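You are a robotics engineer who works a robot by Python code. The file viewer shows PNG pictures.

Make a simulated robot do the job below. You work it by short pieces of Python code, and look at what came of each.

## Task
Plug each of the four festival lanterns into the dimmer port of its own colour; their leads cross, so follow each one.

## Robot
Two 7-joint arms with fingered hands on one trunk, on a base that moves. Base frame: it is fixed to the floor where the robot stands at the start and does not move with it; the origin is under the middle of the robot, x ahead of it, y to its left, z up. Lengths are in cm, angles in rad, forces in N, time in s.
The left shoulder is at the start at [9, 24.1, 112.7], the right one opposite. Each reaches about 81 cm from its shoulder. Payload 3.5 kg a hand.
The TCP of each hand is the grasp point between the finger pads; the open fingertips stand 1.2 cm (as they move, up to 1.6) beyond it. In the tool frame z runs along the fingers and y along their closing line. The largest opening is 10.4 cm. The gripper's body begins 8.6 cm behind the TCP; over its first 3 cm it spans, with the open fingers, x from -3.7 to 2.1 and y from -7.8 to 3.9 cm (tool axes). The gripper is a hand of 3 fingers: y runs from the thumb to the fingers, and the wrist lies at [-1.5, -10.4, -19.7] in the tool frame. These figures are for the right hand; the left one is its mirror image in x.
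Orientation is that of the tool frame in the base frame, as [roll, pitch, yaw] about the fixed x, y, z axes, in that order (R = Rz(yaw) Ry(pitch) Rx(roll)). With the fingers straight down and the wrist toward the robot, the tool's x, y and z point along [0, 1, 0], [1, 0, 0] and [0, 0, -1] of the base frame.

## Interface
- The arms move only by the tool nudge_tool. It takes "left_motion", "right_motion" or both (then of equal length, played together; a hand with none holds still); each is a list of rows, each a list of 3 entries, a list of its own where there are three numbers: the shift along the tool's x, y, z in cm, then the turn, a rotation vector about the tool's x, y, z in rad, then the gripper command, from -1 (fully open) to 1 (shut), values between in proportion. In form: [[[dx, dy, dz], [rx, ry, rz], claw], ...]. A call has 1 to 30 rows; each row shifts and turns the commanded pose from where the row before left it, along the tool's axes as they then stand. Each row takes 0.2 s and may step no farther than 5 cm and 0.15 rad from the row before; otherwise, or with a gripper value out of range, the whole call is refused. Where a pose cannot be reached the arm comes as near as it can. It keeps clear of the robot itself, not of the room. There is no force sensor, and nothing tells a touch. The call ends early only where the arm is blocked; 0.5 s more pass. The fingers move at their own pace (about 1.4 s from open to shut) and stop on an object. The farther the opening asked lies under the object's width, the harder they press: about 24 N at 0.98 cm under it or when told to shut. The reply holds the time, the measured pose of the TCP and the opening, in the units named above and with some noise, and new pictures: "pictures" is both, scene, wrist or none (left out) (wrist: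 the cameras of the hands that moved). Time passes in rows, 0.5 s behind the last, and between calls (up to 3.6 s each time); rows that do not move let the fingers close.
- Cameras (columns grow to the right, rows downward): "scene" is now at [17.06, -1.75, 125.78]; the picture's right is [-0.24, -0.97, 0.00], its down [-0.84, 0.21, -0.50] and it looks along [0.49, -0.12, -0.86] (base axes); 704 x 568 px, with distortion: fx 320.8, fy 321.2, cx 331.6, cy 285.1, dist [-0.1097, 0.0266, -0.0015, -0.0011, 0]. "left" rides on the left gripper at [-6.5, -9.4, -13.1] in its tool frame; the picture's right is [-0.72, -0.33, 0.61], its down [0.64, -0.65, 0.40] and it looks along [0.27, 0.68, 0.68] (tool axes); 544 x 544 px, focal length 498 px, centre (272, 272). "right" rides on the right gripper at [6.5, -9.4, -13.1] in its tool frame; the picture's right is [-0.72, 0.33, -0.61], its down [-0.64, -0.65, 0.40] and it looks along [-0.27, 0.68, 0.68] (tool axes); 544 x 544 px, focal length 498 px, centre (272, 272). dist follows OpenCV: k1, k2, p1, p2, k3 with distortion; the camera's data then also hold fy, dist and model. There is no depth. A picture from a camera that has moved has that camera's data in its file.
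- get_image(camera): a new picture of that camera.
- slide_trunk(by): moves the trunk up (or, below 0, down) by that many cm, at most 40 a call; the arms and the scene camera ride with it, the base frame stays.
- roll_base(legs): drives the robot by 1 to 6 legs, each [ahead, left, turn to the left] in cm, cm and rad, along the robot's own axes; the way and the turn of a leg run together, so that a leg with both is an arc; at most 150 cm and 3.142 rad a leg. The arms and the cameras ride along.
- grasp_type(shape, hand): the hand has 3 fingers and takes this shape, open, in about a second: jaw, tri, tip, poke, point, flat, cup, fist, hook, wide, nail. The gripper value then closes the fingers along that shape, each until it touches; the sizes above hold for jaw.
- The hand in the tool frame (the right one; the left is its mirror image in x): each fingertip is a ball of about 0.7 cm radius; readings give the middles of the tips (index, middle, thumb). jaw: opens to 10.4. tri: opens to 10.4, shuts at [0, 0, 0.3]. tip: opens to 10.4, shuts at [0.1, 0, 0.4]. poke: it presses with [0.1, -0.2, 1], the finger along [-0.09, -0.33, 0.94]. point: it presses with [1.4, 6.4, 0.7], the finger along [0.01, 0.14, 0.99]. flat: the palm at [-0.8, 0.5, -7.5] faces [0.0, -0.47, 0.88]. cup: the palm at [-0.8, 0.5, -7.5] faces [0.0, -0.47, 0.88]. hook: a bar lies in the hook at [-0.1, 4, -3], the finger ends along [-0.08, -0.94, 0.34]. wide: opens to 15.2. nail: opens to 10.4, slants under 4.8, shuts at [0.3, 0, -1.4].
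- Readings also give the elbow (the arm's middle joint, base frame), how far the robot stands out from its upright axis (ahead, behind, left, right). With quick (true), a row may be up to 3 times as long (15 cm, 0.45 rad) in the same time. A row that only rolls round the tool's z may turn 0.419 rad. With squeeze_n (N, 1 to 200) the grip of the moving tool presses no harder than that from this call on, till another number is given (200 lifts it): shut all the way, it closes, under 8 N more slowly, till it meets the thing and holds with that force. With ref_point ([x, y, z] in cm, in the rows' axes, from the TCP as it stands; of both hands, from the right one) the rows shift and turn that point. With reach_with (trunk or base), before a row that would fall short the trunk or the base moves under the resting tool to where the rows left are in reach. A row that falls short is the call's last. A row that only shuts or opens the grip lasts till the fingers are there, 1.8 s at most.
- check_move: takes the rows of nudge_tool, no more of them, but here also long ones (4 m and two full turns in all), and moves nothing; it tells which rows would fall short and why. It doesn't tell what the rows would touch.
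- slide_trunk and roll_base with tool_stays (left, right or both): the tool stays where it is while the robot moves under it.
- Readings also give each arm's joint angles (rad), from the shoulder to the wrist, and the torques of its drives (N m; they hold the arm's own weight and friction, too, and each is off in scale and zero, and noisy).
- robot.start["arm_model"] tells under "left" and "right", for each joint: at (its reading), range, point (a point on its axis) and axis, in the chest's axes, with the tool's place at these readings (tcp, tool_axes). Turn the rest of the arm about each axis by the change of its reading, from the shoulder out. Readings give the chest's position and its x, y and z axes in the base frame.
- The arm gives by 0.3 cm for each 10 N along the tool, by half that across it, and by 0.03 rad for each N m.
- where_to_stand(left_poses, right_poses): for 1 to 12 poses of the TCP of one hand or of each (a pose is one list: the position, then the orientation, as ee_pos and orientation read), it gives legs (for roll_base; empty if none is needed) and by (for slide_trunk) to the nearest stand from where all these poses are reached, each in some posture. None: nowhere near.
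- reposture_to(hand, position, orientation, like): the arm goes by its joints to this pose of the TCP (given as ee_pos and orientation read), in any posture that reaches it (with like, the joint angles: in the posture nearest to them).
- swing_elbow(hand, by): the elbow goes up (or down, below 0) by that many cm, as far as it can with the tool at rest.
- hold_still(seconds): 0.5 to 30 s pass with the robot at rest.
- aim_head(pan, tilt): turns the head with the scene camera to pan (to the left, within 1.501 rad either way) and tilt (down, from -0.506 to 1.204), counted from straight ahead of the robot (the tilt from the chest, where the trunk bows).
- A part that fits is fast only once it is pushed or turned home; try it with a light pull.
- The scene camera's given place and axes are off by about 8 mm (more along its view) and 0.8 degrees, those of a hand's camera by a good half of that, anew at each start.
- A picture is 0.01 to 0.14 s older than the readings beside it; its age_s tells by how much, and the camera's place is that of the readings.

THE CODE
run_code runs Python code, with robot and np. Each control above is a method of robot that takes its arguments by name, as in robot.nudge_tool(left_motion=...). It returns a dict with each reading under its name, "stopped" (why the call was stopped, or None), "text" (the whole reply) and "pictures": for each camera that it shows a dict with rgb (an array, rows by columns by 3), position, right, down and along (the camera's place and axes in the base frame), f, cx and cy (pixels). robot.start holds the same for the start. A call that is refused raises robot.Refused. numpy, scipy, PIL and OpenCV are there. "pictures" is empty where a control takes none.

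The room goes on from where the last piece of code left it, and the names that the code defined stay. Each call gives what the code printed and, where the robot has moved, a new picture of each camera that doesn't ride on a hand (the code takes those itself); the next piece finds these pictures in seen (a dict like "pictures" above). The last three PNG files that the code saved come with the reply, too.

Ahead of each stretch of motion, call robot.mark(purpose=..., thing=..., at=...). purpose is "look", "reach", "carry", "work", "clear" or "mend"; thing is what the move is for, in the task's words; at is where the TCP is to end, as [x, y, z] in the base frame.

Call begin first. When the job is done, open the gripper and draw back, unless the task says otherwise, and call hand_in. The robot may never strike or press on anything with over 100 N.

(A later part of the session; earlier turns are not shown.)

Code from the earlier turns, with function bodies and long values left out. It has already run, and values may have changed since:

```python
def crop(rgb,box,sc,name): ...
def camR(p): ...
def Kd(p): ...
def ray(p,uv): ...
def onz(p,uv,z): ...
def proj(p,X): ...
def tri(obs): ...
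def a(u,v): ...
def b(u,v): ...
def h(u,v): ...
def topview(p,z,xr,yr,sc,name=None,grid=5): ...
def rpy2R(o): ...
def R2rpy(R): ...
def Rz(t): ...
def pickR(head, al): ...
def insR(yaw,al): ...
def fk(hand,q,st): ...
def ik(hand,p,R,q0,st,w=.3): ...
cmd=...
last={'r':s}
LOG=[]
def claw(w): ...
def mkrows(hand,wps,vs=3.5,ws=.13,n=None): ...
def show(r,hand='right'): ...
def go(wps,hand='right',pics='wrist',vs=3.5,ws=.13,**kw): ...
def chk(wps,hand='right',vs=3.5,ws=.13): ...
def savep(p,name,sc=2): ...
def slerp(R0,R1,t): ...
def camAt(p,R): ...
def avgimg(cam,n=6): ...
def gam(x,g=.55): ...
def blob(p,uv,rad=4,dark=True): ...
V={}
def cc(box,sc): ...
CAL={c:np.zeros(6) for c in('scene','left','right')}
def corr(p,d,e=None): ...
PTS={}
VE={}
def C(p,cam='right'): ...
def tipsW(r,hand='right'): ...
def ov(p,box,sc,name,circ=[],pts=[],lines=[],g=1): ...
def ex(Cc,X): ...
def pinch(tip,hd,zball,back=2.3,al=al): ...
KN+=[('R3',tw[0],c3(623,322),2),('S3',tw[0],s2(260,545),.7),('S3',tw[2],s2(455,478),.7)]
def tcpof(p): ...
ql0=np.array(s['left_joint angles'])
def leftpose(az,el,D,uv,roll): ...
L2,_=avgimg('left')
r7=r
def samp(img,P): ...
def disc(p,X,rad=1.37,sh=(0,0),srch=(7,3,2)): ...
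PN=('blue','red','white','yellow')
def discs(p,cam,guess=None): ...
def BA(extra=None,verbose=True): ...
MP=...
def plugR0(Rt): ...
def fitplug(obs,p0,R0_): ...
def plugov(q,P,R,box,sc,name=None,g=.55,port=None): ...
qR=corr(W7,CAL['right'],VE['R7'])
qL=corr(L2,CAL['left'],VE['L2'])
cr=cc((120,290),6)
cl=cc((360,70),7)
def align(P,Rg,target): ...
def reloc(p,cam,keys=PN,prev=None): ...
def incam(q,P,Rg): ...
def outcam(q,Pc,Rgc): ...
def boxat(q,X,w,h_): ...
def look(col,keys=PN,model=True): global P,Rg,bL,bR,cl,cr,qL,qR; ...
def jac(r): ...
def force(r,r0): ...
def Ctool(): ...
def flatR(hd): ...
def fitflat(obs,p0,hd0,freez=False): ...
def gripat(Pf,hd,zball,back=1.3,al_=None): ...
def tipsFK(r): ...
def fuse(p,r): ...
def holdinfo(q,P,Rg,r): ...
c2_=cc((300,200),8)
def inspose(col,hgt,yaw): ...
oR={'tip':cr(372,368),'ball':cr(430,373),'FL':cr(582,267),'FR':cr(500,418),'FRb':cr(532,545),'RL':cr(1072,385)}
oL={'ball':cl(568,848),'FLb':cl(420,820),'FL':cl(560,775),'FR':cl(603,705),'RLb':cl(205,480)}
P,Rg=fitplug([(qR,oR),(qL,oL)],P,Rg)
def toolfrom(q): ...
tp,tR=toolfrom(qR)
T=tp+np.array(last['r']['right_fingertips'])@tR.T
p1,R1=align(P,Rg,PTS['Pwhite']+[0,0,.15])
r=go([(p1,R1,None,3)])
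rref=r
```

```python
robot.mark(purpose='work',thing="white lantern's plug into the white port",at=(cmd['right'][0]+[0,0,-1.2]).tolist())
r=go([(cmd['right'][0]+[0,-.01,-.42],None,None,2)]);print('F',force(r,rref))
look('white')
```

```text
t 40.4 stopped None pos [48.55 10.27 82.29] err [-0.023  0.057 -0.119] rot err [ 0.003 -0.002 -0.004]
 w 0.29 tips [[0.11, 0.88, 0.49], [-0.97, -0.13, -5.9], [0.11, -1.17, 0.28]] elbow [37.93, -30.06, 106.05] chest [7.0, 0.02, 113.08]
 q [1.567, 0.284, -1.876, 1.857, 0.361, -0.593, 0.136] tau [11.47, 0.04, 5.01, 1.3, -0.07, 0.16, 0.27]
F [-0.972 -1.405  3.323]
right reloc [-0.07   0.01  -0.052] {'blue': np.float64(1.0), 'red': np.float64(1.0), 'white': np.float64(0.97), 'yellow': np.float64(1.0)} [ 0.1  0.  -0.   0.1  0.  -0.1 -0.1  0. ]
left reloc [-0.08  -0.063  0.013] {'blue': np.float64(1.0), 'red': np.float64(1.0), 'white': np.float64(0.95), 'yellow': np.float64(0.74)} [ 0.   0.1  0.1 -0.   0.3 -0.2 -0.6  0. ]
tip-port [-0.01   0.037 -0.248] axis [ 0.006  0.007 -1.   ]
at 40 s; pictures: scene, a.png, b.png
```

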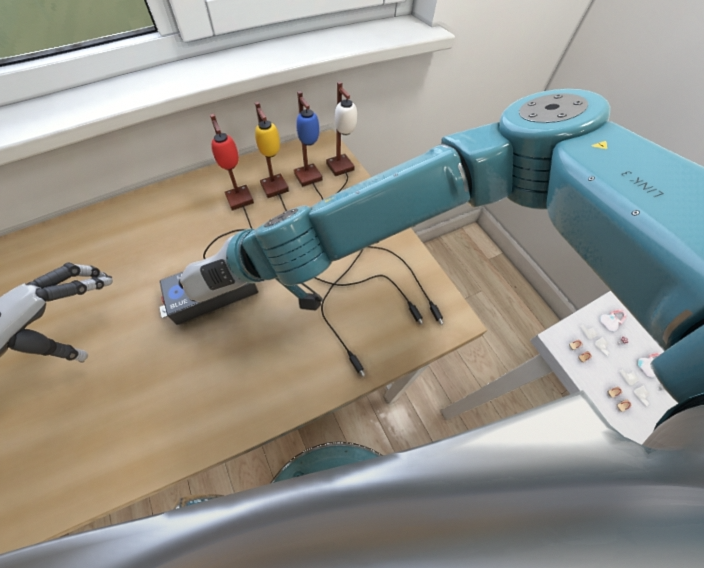

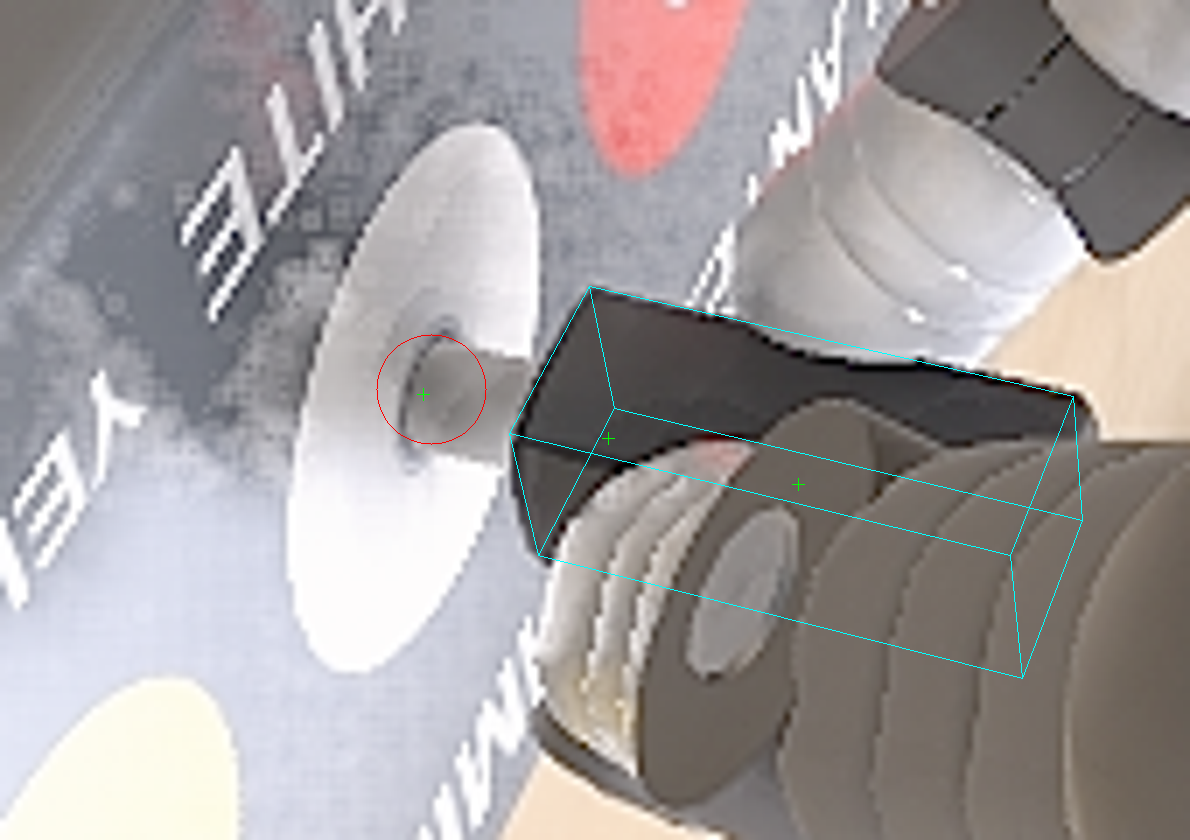

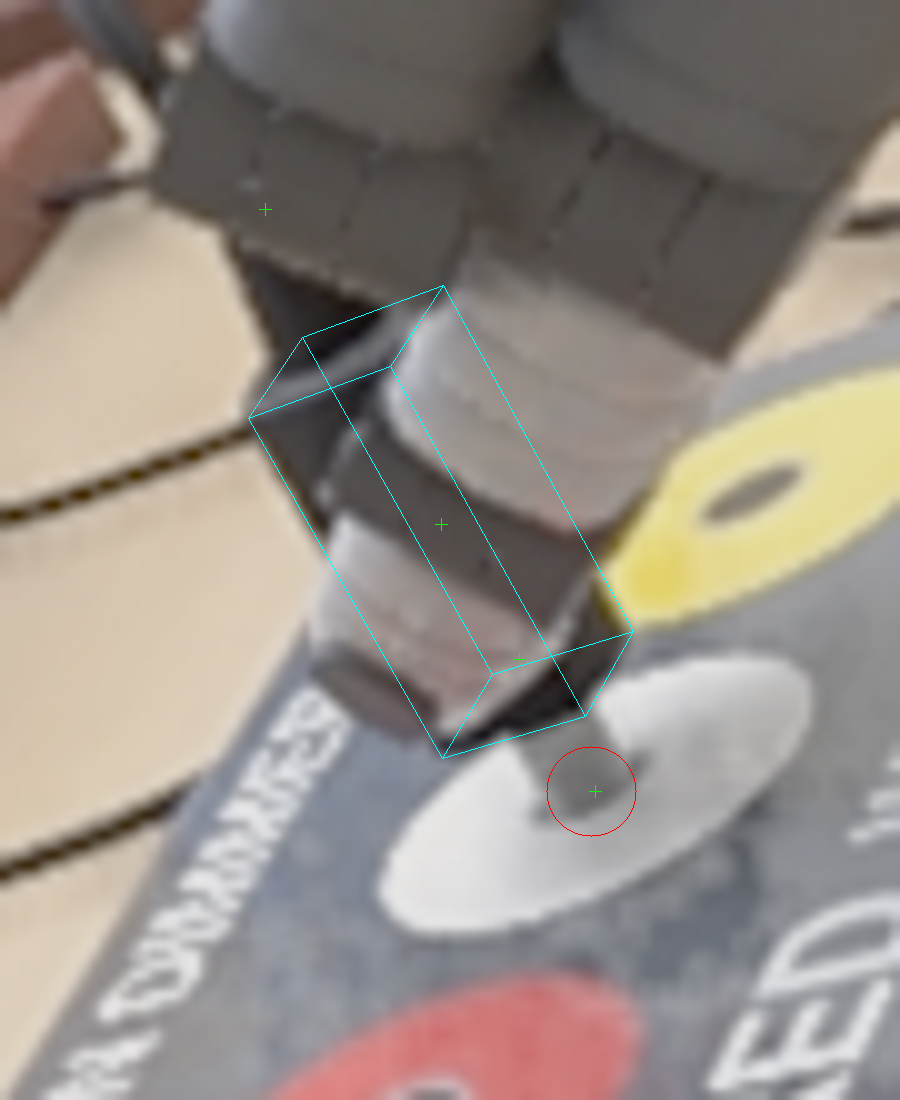

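```python
r=go([(cmd['right'][0]+[0,-.02,-.22],None,None,2)]);print('F',force(r,rref))
look('white')
```

```text
t 41.3 stopped None pos [48.43 10.19 82.12] err [-0.143 -0.003 -0.069] rot err [ 0.004  0.002 -0.001]
 w 0.26 tips [[0.14, 0.21, 0.19], [-0.97, -0.13, -5.9], [-0.35, -0.44, 0.08]] elbow [37.84, -29.98, 105.83] chest [7.02, 0.02, 113.07]
 q [1.56, 0.284, -1.878, 1.852, 0.356, -0.592, 0.136] tau [12.72, 0.33, 6.05, 1.42, -0.26, 0.44, 0.18]
F [-0.741 -0.201  0.131]
right reloc [ 0.031 -0.017 -0.086] {'blue': np.float64(1.0), 'red': np.float64(1.0), 'white': np.float64(0.95), 'yellow': np.float64(1.0)} [ 0.1  0.   0.  -0.   0.   0.  -0.1 -0. ]
left reloc [-0.072 -0.062  0.021] {'blue': np.float64(1.0), 'red': np.float64(1.0), 'white': np.float64(0.98), 'yellow': np.float64(0.7)} [ 0.   0.1  0.1 -0.   0.2 -0.2 -0.6  0. ]
tip-port [-0.014  0.006 -0.559] axis [ 0.005  0.006 -1.   ]
at 41 s; pictures: scene, a.png, b.png
```

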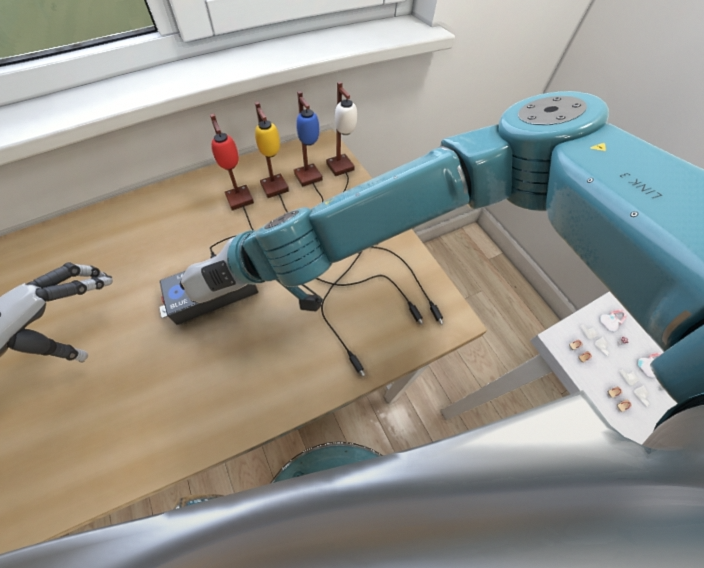

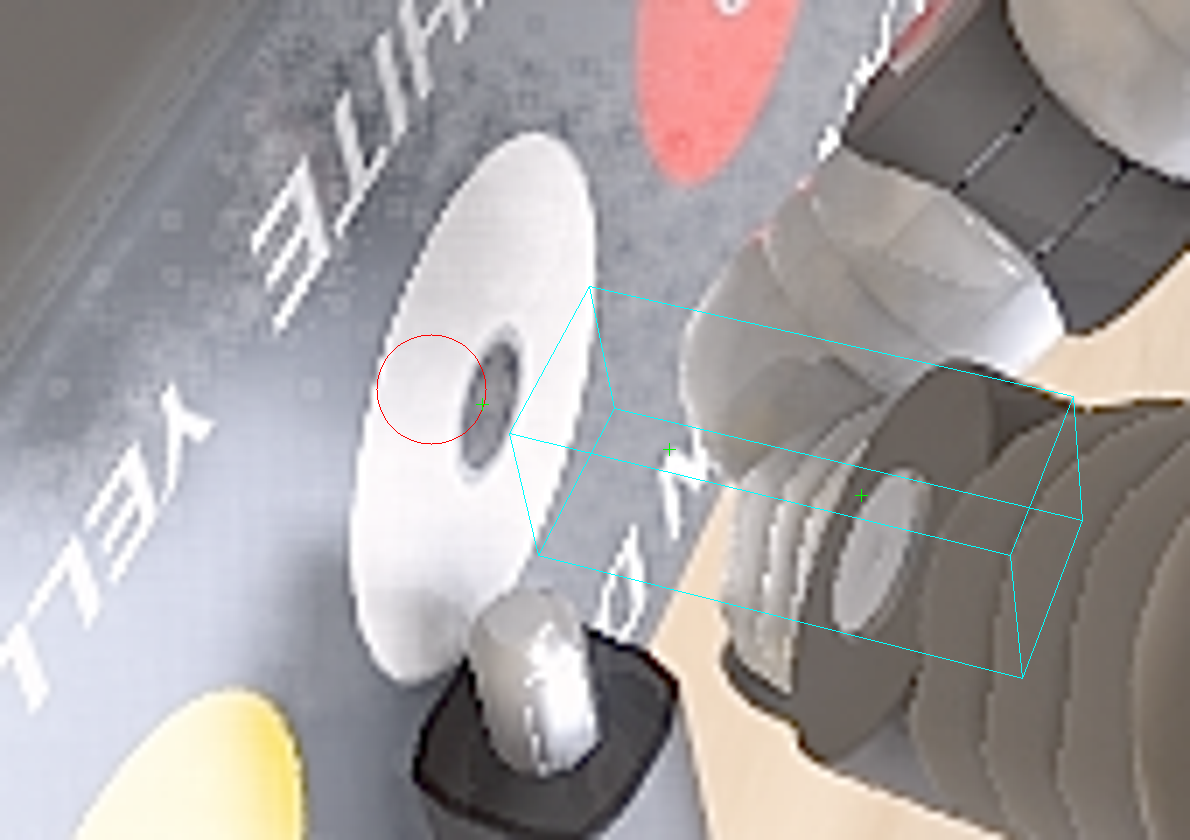

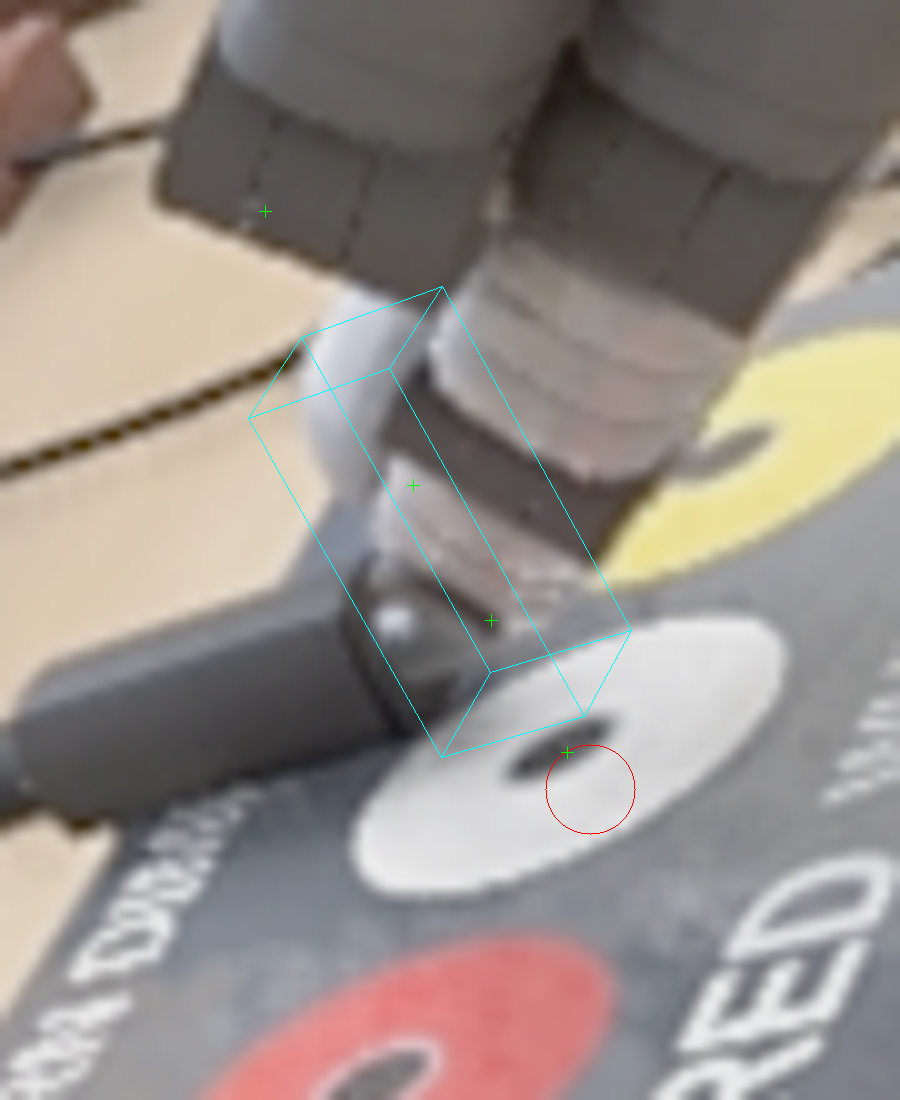

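```python
savep(r['pictures']['right'],'c.png')
Wx,_=avgimg('right',3);savep(Wx,'right.png')
Lx,_=avgimg('left',3);ov(Lx,(330,110,530,290),6,'left.png',g=.6);
```

```text
at 41 s; pictures: c.png, right.png, left.png
```

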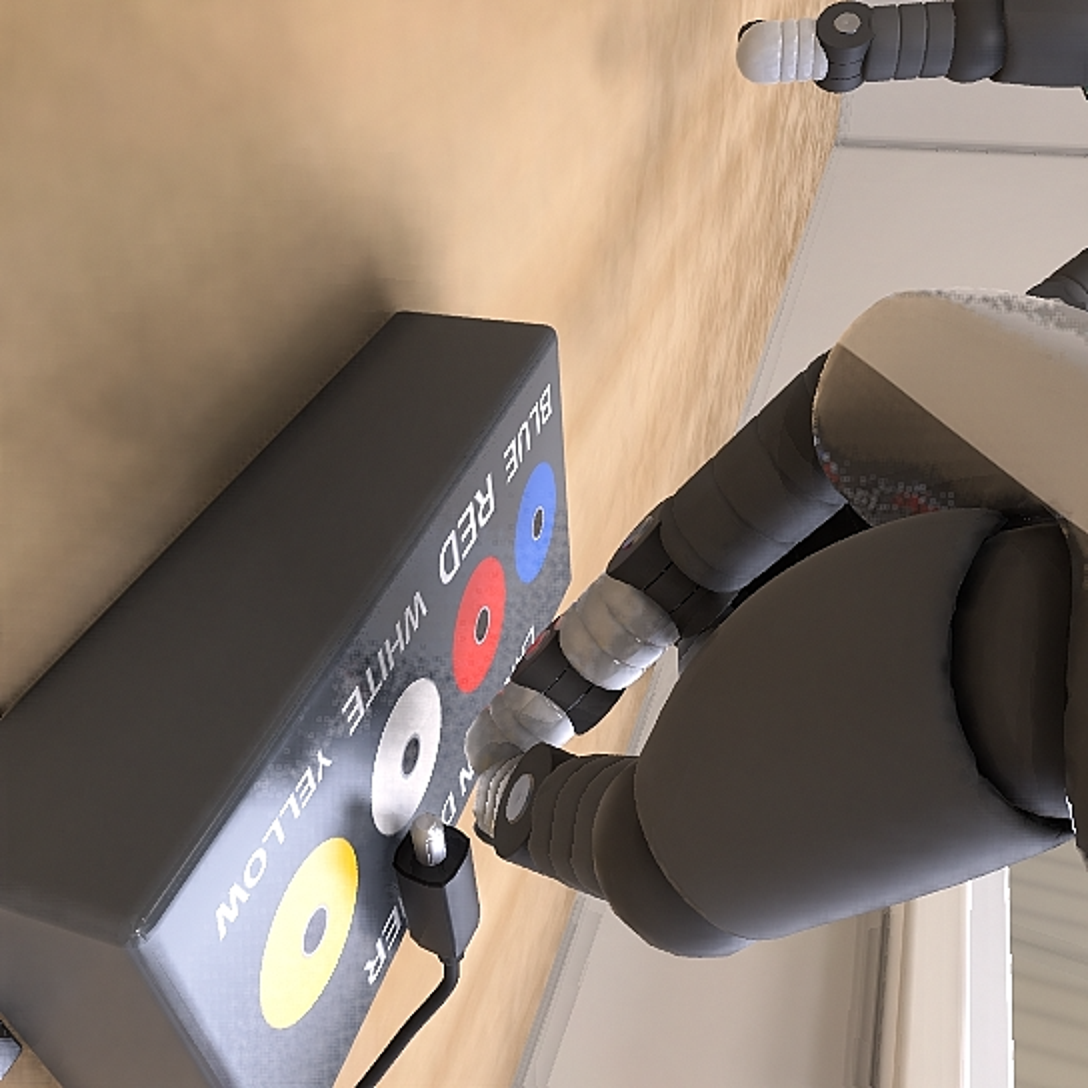

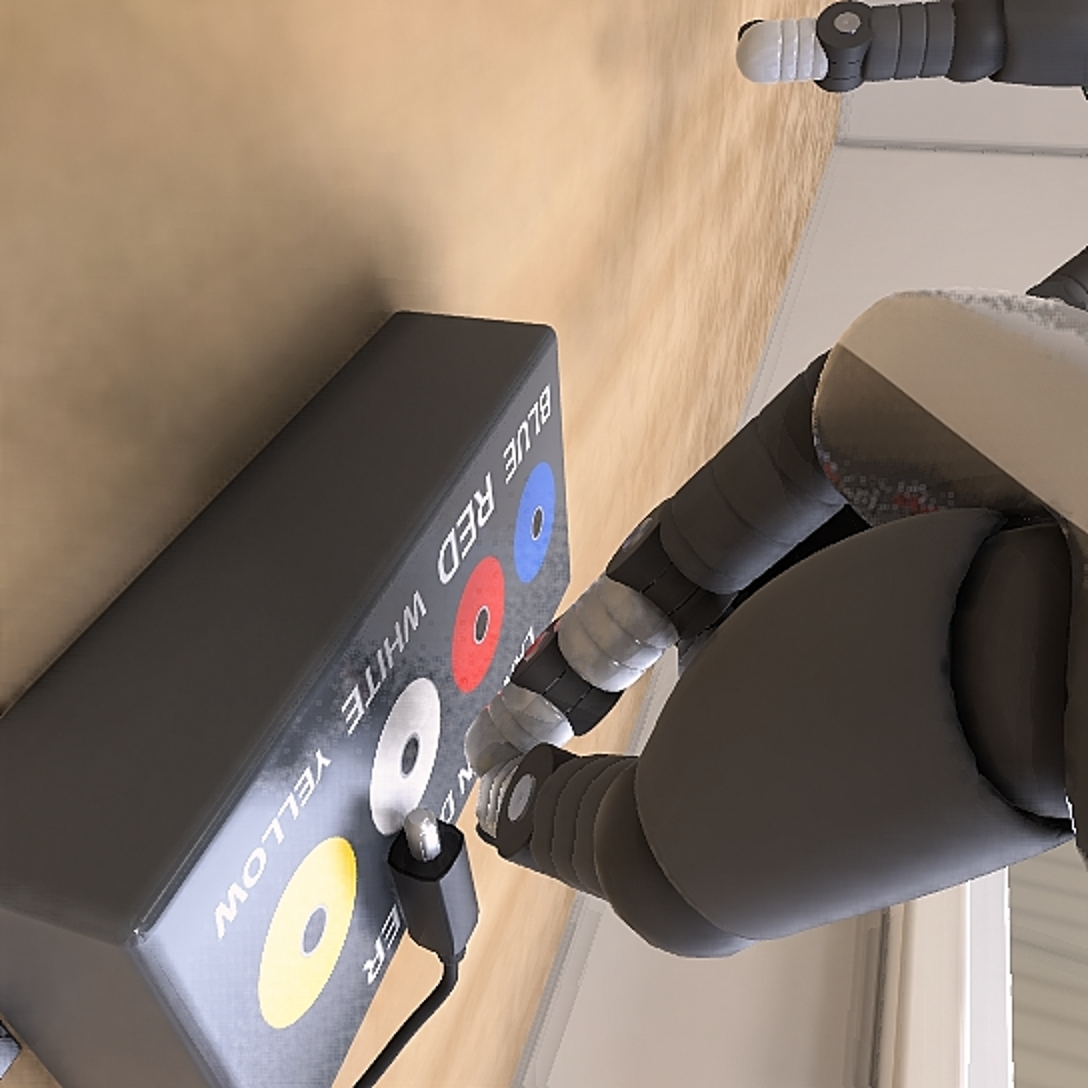

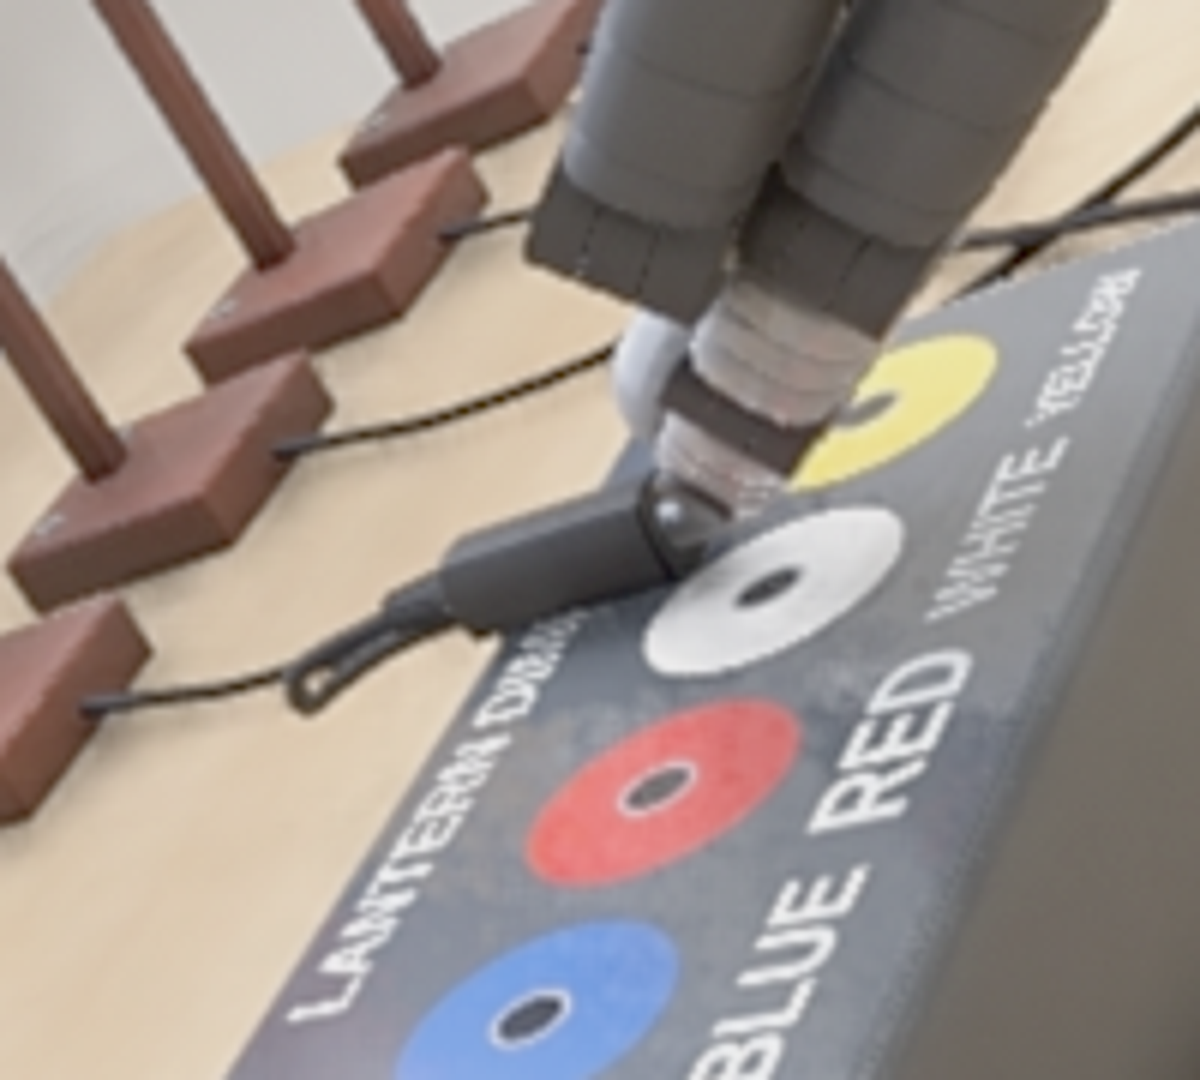

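```python
qR=reloc(Wx,'right');qL=reloc(Lx,'left')
bR=(170,390,270,510);bL=(385,170,465,230)
ov(qR,bR,9,'a.png',g=.5);ov(qL,bL,14,'b.png',g=.5);cr=cc(bR[:2],9);cl=cc(bL[:2],14)
```

```text
right reloc [ 0.033 -0.017 -0.085] {'blue': np.float64(1.0), 'red': np.float64(1.0), 'white': np.float64(0.95), 'yellow': np.float64(1.0)} [ 0.1  0.   0.  -0.   0.1  0.  -0.2 -0. ]
left reloc [-0.111 -0.052 -0.02 ] {'blue': np.float64(1.0), 'red': np.float64(1.0), 'white': np.float64(0.98), 'yellow': np.float64(0.66)} [-0.   0.1  0.   0.1 -0.  -0.1 -0.  -0.1]
at 41 s; pictures: a.png, b.png
```

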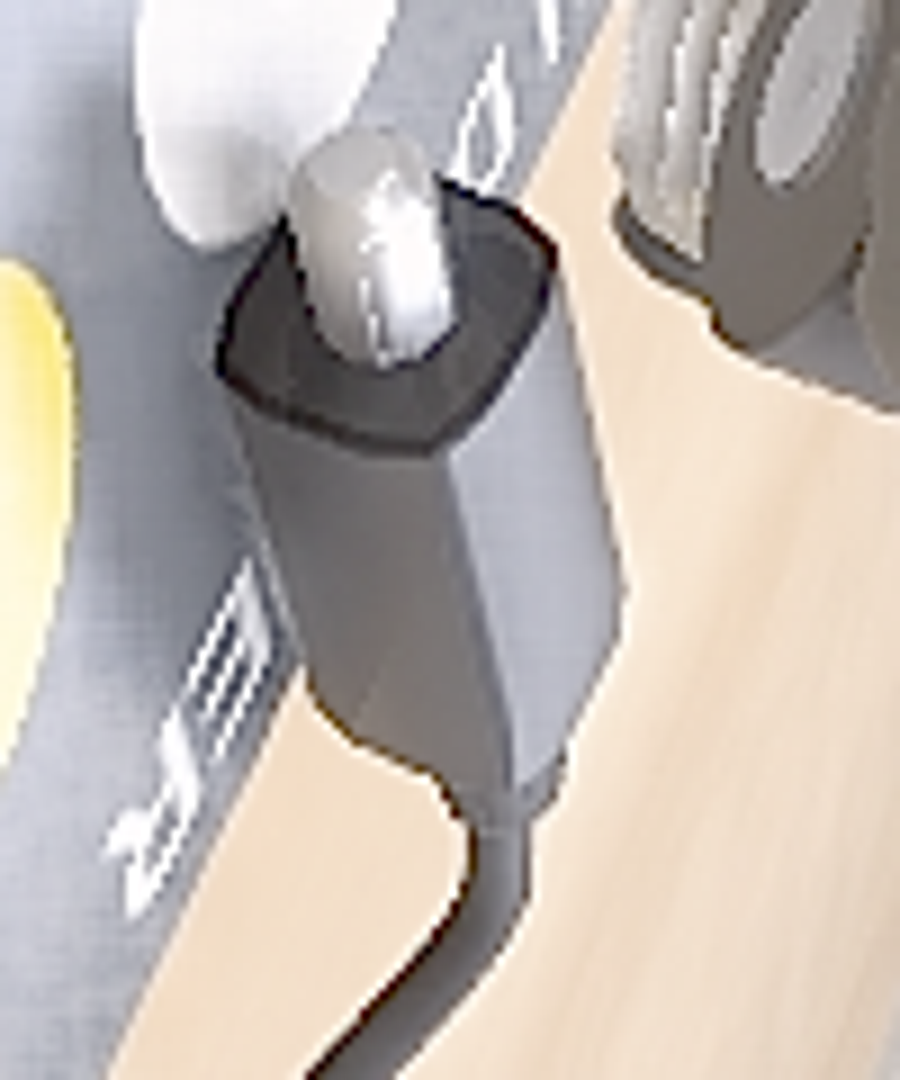

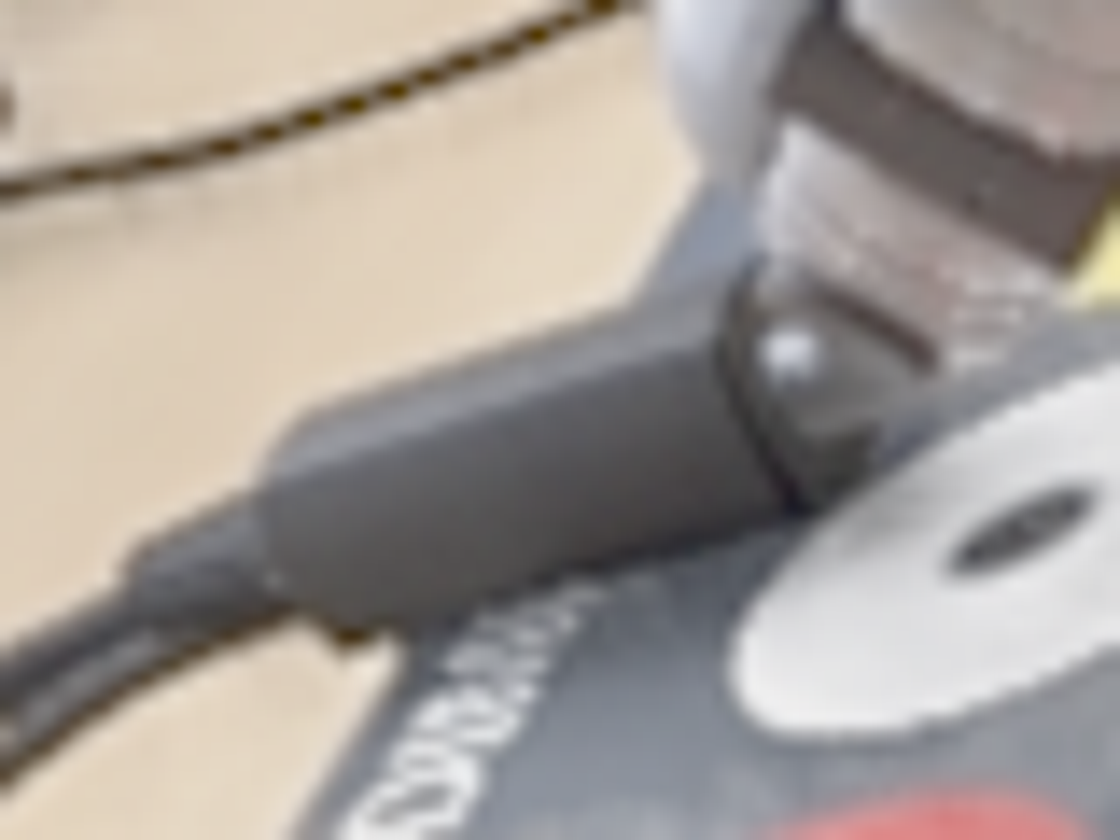

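```python
oR={'ball':cr(358,200),'FR':cr(440,455),'FRb':cr(217,365),'FL':cr(556,250),'RL':cr(622,600),'RR':cr(515,790),'RRb':cr(310,700)}
oL={'FL':cl(720,345),'FLb':cl(805,510),'RL':cl(258,490),'RLb':cl(345,630),'RR':cl(300,410)}
P,Rg=fitplug([(qR,oR),(qL,oL)],[50.5,9.5,80.5],flatR(np.radians(195)))
print(P,Rg,np.degrees(np.arctan2(Rg[1,2],Rg[0,2])))
plugov(qR,P,Rg,bR,9,'a.png');plugov(qL,P,Rg,bL,14,'b.png')
st=last['r']
def downR(az): return np.array([[-np.sin(az),np.cos(az),0],[np.cos(az),np.sin(az),0],[0,0,-1.]]).T
qr=np.array(st['right_joint angles']);ql=np.array(st['left_joint angles'])
for psi in (0,10,25):
  for pos in ([47,0,86],[44,-2,87]):
    q,e=ik('right',np.array(pos),insR(np.radians(psi),0),qr,st);pts=fk('right',q,st)[2]
    q2,e2=ik('left',np.array(pos)+[0,0,1.5],downR(np.radians(psi)),ql0,st);pts2=fk('left',q2,st)[2]
    print(psi,pos,'R',q.round(2),round(e,2),pts[3].round(0),pts[5].round(0),'L',q2.round(2),round(e2,2),pts2[3].round(0),pts2[5].round(0))
```

```text
res [ 0.4 -0.2 -0.7 -0.1  0.2  0.2 -0.1  0.2 -0.1 -0.7 -0.2  0.1  0.6  0.5 -0.3 -0.8  0.2  0.2 -0.5  0.1 -0.3  2.1  2.2 -0.6]
[50.369  9.608 80.56 ] [[ 0.031 -0.209 -0.977]
 [-0.106  0.972 -0.211]
 [ 0.994  0.11   0.008]] -167.8264181571018
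0 [47, 0, 86] R [ 1.23  0.5  -2.01  2.1  -0.91 -1.2   0.31] 0.01 [ 32. -36.  97.] [ 27. -10.  88.] L [ 1.43  0.26 -1.44  2.01  0.64 -1.78  1.57] 0.0 [ 37.  29. 103.] [ 37.   2. 107.]
0 [44, -2, 87] R [ 1.19  0.58 -2.04  2.23 -0.96 -1.25  0.25] 0.01 [ 31. -38.  97.] [ 24. -12.  89.] L [ 1.45  0.18 -1.45  2.05  0.66 -1.88  1.66] 0.01 [ 38.  27. 104.] [ 34.  -0. 108.]
10 [47, 0, 86] R [ 1.25  0.62 -2.    2.1  -1.04 -0.94  0.42] 0.02 [ 31. -39.  99.] [ 29. -14.  88.] L [ 1.44  0.2  -1.45  1.96  0.64 -1.9   1.72] 0.01 [ 38.  27. 103.] [ 36.  -0. 107.]
10 [44, -2, 87] R [ 1.23  0.7  -2.03  2.22 -1.07 -0.98  0.37] 0.02 [ 30. -42.  99.] [ 26. -16.  89.] L [ 1.45  0.12 -1.46  2.    0.67 -1.99  1.81] 0.01 [ 38.  25. 104.] [ 33.  -2. 108.]
25 [47, 0, 86] R [ 1.49  0.65 -2.21  2.02 -1.35 -0.78  0.87] 0.03 [ 33. -40. 104.] [ 34. -18.  88.] L [ 1.49  0.12 -1.49  1.86  0.73 -2.01  1.99] 0.01 [ 38.  25. 105.] [ 37.  -3. 107.]
25 [44, -2, 87] R [ 1.47  0.76 -2.22  2.15 -1.37 -0.77  0.79] 0.03 [ 31. -43. 104.] [ 31. -20.  89.] L [ 1.6   0.04 -1.58  1.89  0.88 -2.01  2.16] 0.01 [ 39.  23. 108.] [ 34.  -5. 108.]
at 41 s; pictures: a.png, b.png
```

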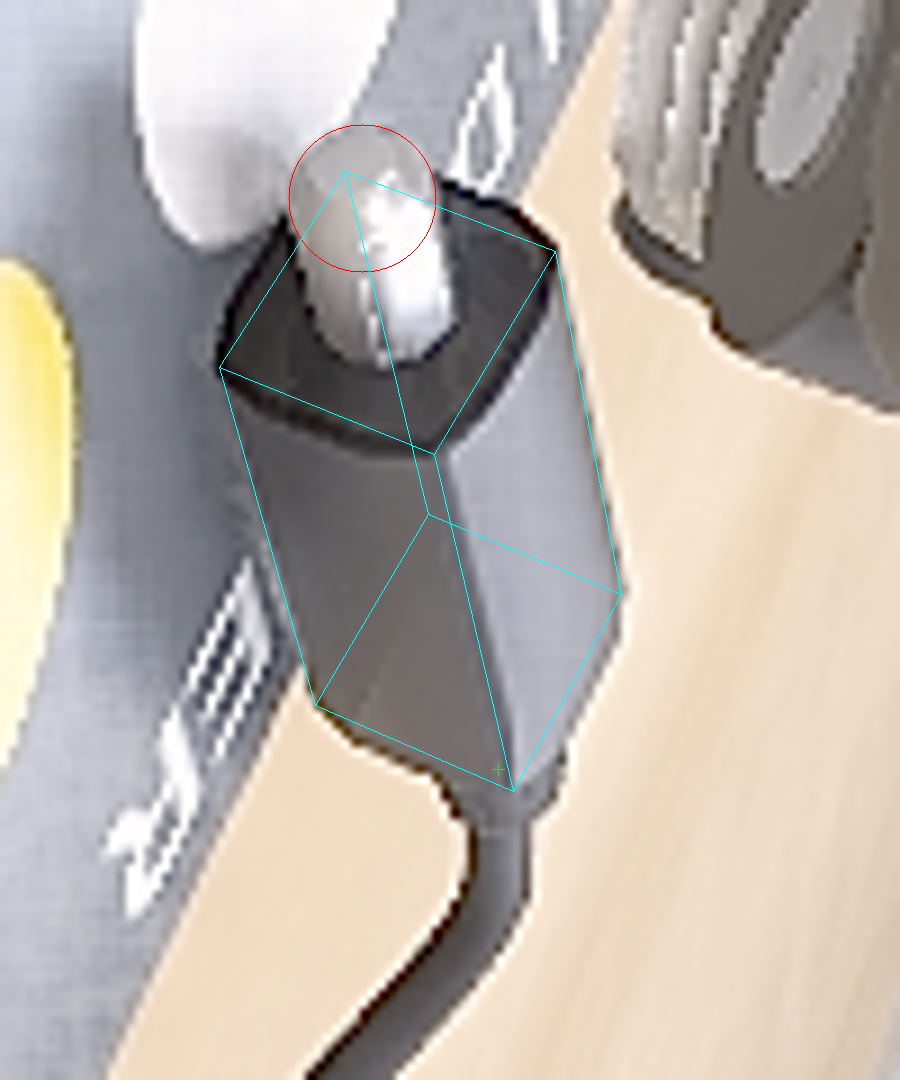

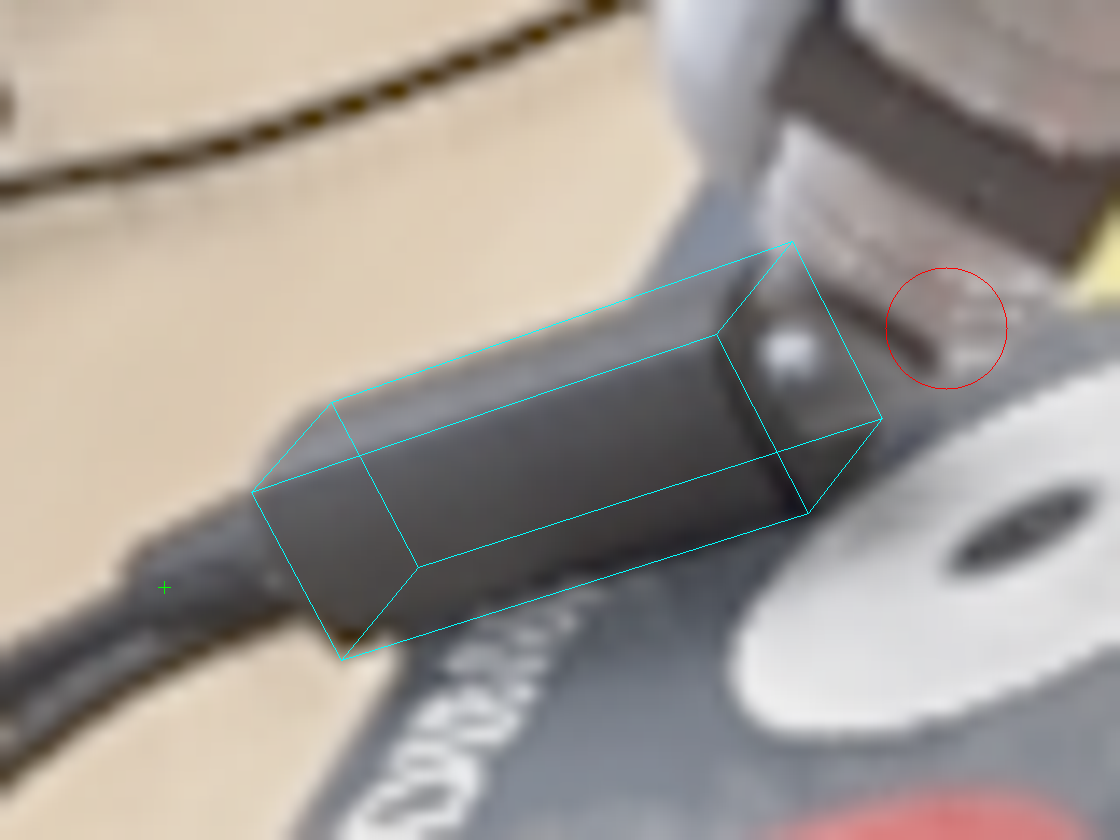

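```python
def tcpF(r,hand='right',p=None):
    rr=dict(r);rr['chest position']=[7.05,.05,113.1]
    L_=[np.array(r[hand+'_ee_pos']),fk(hand,r[hand+'_joint angles'],rr)[0]]
    if p is not None and hand=='right': L_.append(tcpof(p)[0])
    return np.mean(L_,0)
def byt(t): return [x for x in LOG if abs(x['time']-t)<.06][0]
def rawfuse(r):
    p=r['pictures']['right'];q=dict(p);q['position']=np.array(p['position'])+tcpF(r,p=p)-tcpof(p)[0];return q
import io,contextlib
for t in (17.0,21.9,38.4,39.5,41.3):
    r_=byt(t);p=rawfuse(r_);q=reloc(p,'right',PN if t!=21.9 else ('blue','red'));ob={}
    for k in (PN if t!=21.9 else ('blue','red')):
        uv,dr,ok=disc(q,PTS['P'+k],srch=(2.5,2));ob['P'+k]=uv
    V['Rt%g'%t]=('right',p,ob)
V['R7']=('right',rawfuse(r7),V['R7'][2])
r_=byt(34.3);T=tcpF(r_,p=r_['pictures']['right'])+np.array(r_['right_fingertips'])@rpy2R(r_['right_orientation']).T
KN+=[('L2',T[0],c2_(352,535),1.),('L2',T[2],c2_(548,458),1.)]
r_=byt(38.4);T=tcpF(r_,p=r_['pictures']['right'])+np.array(r_['right_fingertips'])@rpy2R(r_['right_orientation']).T
print(proj(corr(L2,CAL['left'],VE['L2']),T[0]))
T7=tcpF(r7,p=r7['pictures']['right'])+np.array(r7['right_fingertips'])@rpy2R(r7['right_orientation']).T
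KN+=[('L2',T7[0],cc((360,70),7)(466,625),1.)]
def ex(Cc,X):
    res=[(proj(corr(V[v][1],Cc[V[v][0]],VE.get(v) if v=='L2' else None),P_)[0]-np.array(uv))/sg for v,P_,uv,sg in KN]
    T=[X[k][2] for k in('Tyellow','Twhite','Tblue','Tred')]
    res.append(np.diff(T)/.04);res.append(np.array([X['boxbl'][2]-X['boxbr'][2],T[0]-.55-X['boxbr'][2],X['boxbr'][2]-76.17])/.1)
    return np.concatenate(res)
old={k:PTS[k].copy() for k in PTS};BA(ex);print(ex(CAL,PTS))
```

```text
right reloc [-0.138 -0.049 -0.031] {'blue': np.float64(0.97), 'red': np.float64(0.98), 'white': np.float64(1.0), 'yellow': np.float64(0.97)} [ 0.   0.1  0.  -0.   0.1 -0.1 -0.1  0. ]
right reloc [-0.047  0.019 -0.083] {'blue': np.float64(0.9), 'red': np.float64(0.74)} [ 0.2 -0.1 -0.2  0.1]
right reloc [-0.1   -0.039 -0.146] {'blue': np.float64(1.0), 'red': np.float64(1.0), 'white': np.float64(1.0), 'yellow': np.float64(1.0)} [ 0.1 -0.1  0.   0.  -0.  -0.1 -0.1  0.1]
right reloc [-0.047 -0.013 -0.079] {'blue': np.float64(1.0), 'red': np.float64(1.0), 'white': np.float64(0.97), 'yellow': np.float64(1.0)} [ 0.2 -0.  -0.   0.1 -0.  -0.1 -0.1  0. ]
right reloc [-0.044 -0.031 -0.087] {'blue': np.float64(1.0), 'red': np.float64(0.98), 'white': np.float64(1.0), 'yellow': np.float64(1.0)} [ 0.2  0.   0.1 -0.  -0.   0.1 -0.2 -0.1]
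[[432.381 177.081]]
S0 [-0.002  0.036 -0.033] {'redcord': [-0.4, -1.0], 'yelcord': [-0.7, -1.0]}
L0 [-0.087  0.074 -0.058] {'rsL': [-0.5, -1.2]}
R0 [-0.006 -0.001 -0.003] {}
R1 [0.062 0.007 0.098] {'rsL': [-1.5, 0.3], 'wFR': [-0.1, 1.1]}
R2 [-0.068 -0.01  -0.012] {}
S2 [-0.01   0.023 -0.009] {}
R3 [ 0.046 -0.012  0.028] {}
S3 [-0.007  0.024 -0.014] {}
R7 [-0.038  0.026  0.001] {}
L1 [-0.046 -0.035  0.053] {}
L2 [-0.041 -0.037  0.059] {}
Rt17 [-0.067 -0.022  0.045] {}
Rt21.9 [-0.016  0.032 -0.041] {}
Rt38.4 [-0.041 -0.016 -0.074] {}
Rt39.5 [ 0.012  0.009 -0.008] {}
Rt41.3 [ 0.013 -0.008 -0.014] {}
scene [0.349 0.159 0.374] [ 0.056 -0.071  0.098]
left [-0.314 -0.077  0.533] [-0.361 -0.131 -0.048]
right [ 0.148 -0.229  0.776] [-0.295  0.09   0.494]
Pblue [47.735 16.97  80.007]
Pred [48.386 13.629 80.009]
Pwhite [49.036 10.288 80.011]
Pyellow [49.684  6.947 80.013]
Tblue [ 33.64  -21.535  76.724]
Tred [ 32.759 -24.845  76.725]
Twhite [ 32.567 -13.603  76.722]
Tyellow [27.904 -9.688 76.724]
boxbl [43.726 18.505 76.177]
boxbr [46.553  4.063 76.173]
[ 0.745  1.021  0.803  1.14   1.404 -1.014  1.413 -1.13   1.162 -0.719 -0.693  0.004  0.109  1.842  1.233  1.21   0.49   0.044 -0.189 -0.293  0.614
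  0.018  0.395  0.378 -1.512 -0.982 -1.838 -0.46   0.427 -0.278  0.11   0.112 -0.099  0.266  1.618 -0.714 -0.742 -0.263  2.018 -2.699 -0.044  0.052
  0.011  0.036  0.009  0.031]
at 41 s; pictures: none, as the robot has not moved
```

```python
dP=PTS['Pwhite']-old['Pwhite'];Pw=P+dP;hw=np.arctan2(Rg[1,2],Rg[0,2]);ZD=PTS['Pwhite'][2]
pg,Rg_=gripat(Pw,hw,ZD+.62,back=.5,al_=0.);print(pg)
robot.mark(purpose='mend',thing="white lantern's plug",at=pg.tolist())
c0=cmd['right'][0].copy();R0=cmd['right'][1]
wp=[(c0+[.3,0,.9],slerp(R0,Rg_,.2),claw(1.9),2),(pg+[0,0,1.7],Rg_,None,5),(pg+[0,0,.6],None,None,1)]
chk(wp)
r=go(wp,squeeze_n=8);rref=r;print(tipsFK(r))
Wx,_=avgimg('right',3);Lx,_=avgimg('left',3)
qR=reloc(Wx,'right');qL=reloc(Lx,'left');tp,tR=toolfrom(qR);T=tp+np.array(r['right_fingertips'])@tR.T;print(tp,T)
plugov(qR,Pw,Rg,(150,290,350,490),5.5,'a.png');ov(qL,(360,130,500,250),8,'b.png',circ=[(T[0],.7),(T[2],.75)],g=.55);
```

```text
[50.823  9.723 80.991]
8 every row is in reach
right fingertips at the last pose, as now bent (base frame): [[50.5, 9.8, 81.2], [51.7, 9.7, 87.3], [51.3, 9.3, 81.4]]
t 43.5 stopped None pos [50.74  9.75 81.56] err [-0.083  0.027 -0.031] rot err [-0.    -0.001  0.002]
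 w 1.85 tips [[0.03, 1.62, 0.42], [-0.89, -0.36, -4.76], [-0.06, -1.69, 0.26]] elbow [38.93, -22.13, 108.49] chest [7.0, 0.02, 113.13]
 q [1.649, 0.033, -1.81, 1.089, 2.126, -0.862, -0.984] tau [15.05, 0.46, 5.09, 0.5, 0.34, 0.38, 0.26]
[[50.249 11.414 80.994]
 [51.038  8.198 81.15 ]]
right reloc [-0.103  0.059 -0.081] {'blue': np.float64(1.0), 'red': np.float64(1.0), 'white': np.float64(0.93), 'yellow': np.float64(0.97)} [ 0.1 -0.1  0.   0.1 -0.   0.  -0.1 -0. ]
left reloc [-0.131 -0.045  0.007] {'blue': np.float64(1.0), 'red': np.float64(1.0), 'white': np.float64(0.98), 'yellow': np.float64(0.93)} [ 0.   0.1  0.1  0.  -0.1 -0.  -0.  -0.1]
[50.653  9.829 81.496] [[50.28  11.406 81.076]
 [51.589  9.663 86.257]
 [51.071  8.191 81.235]]
at 44 s; pictures: scene, a.png, b.png
```

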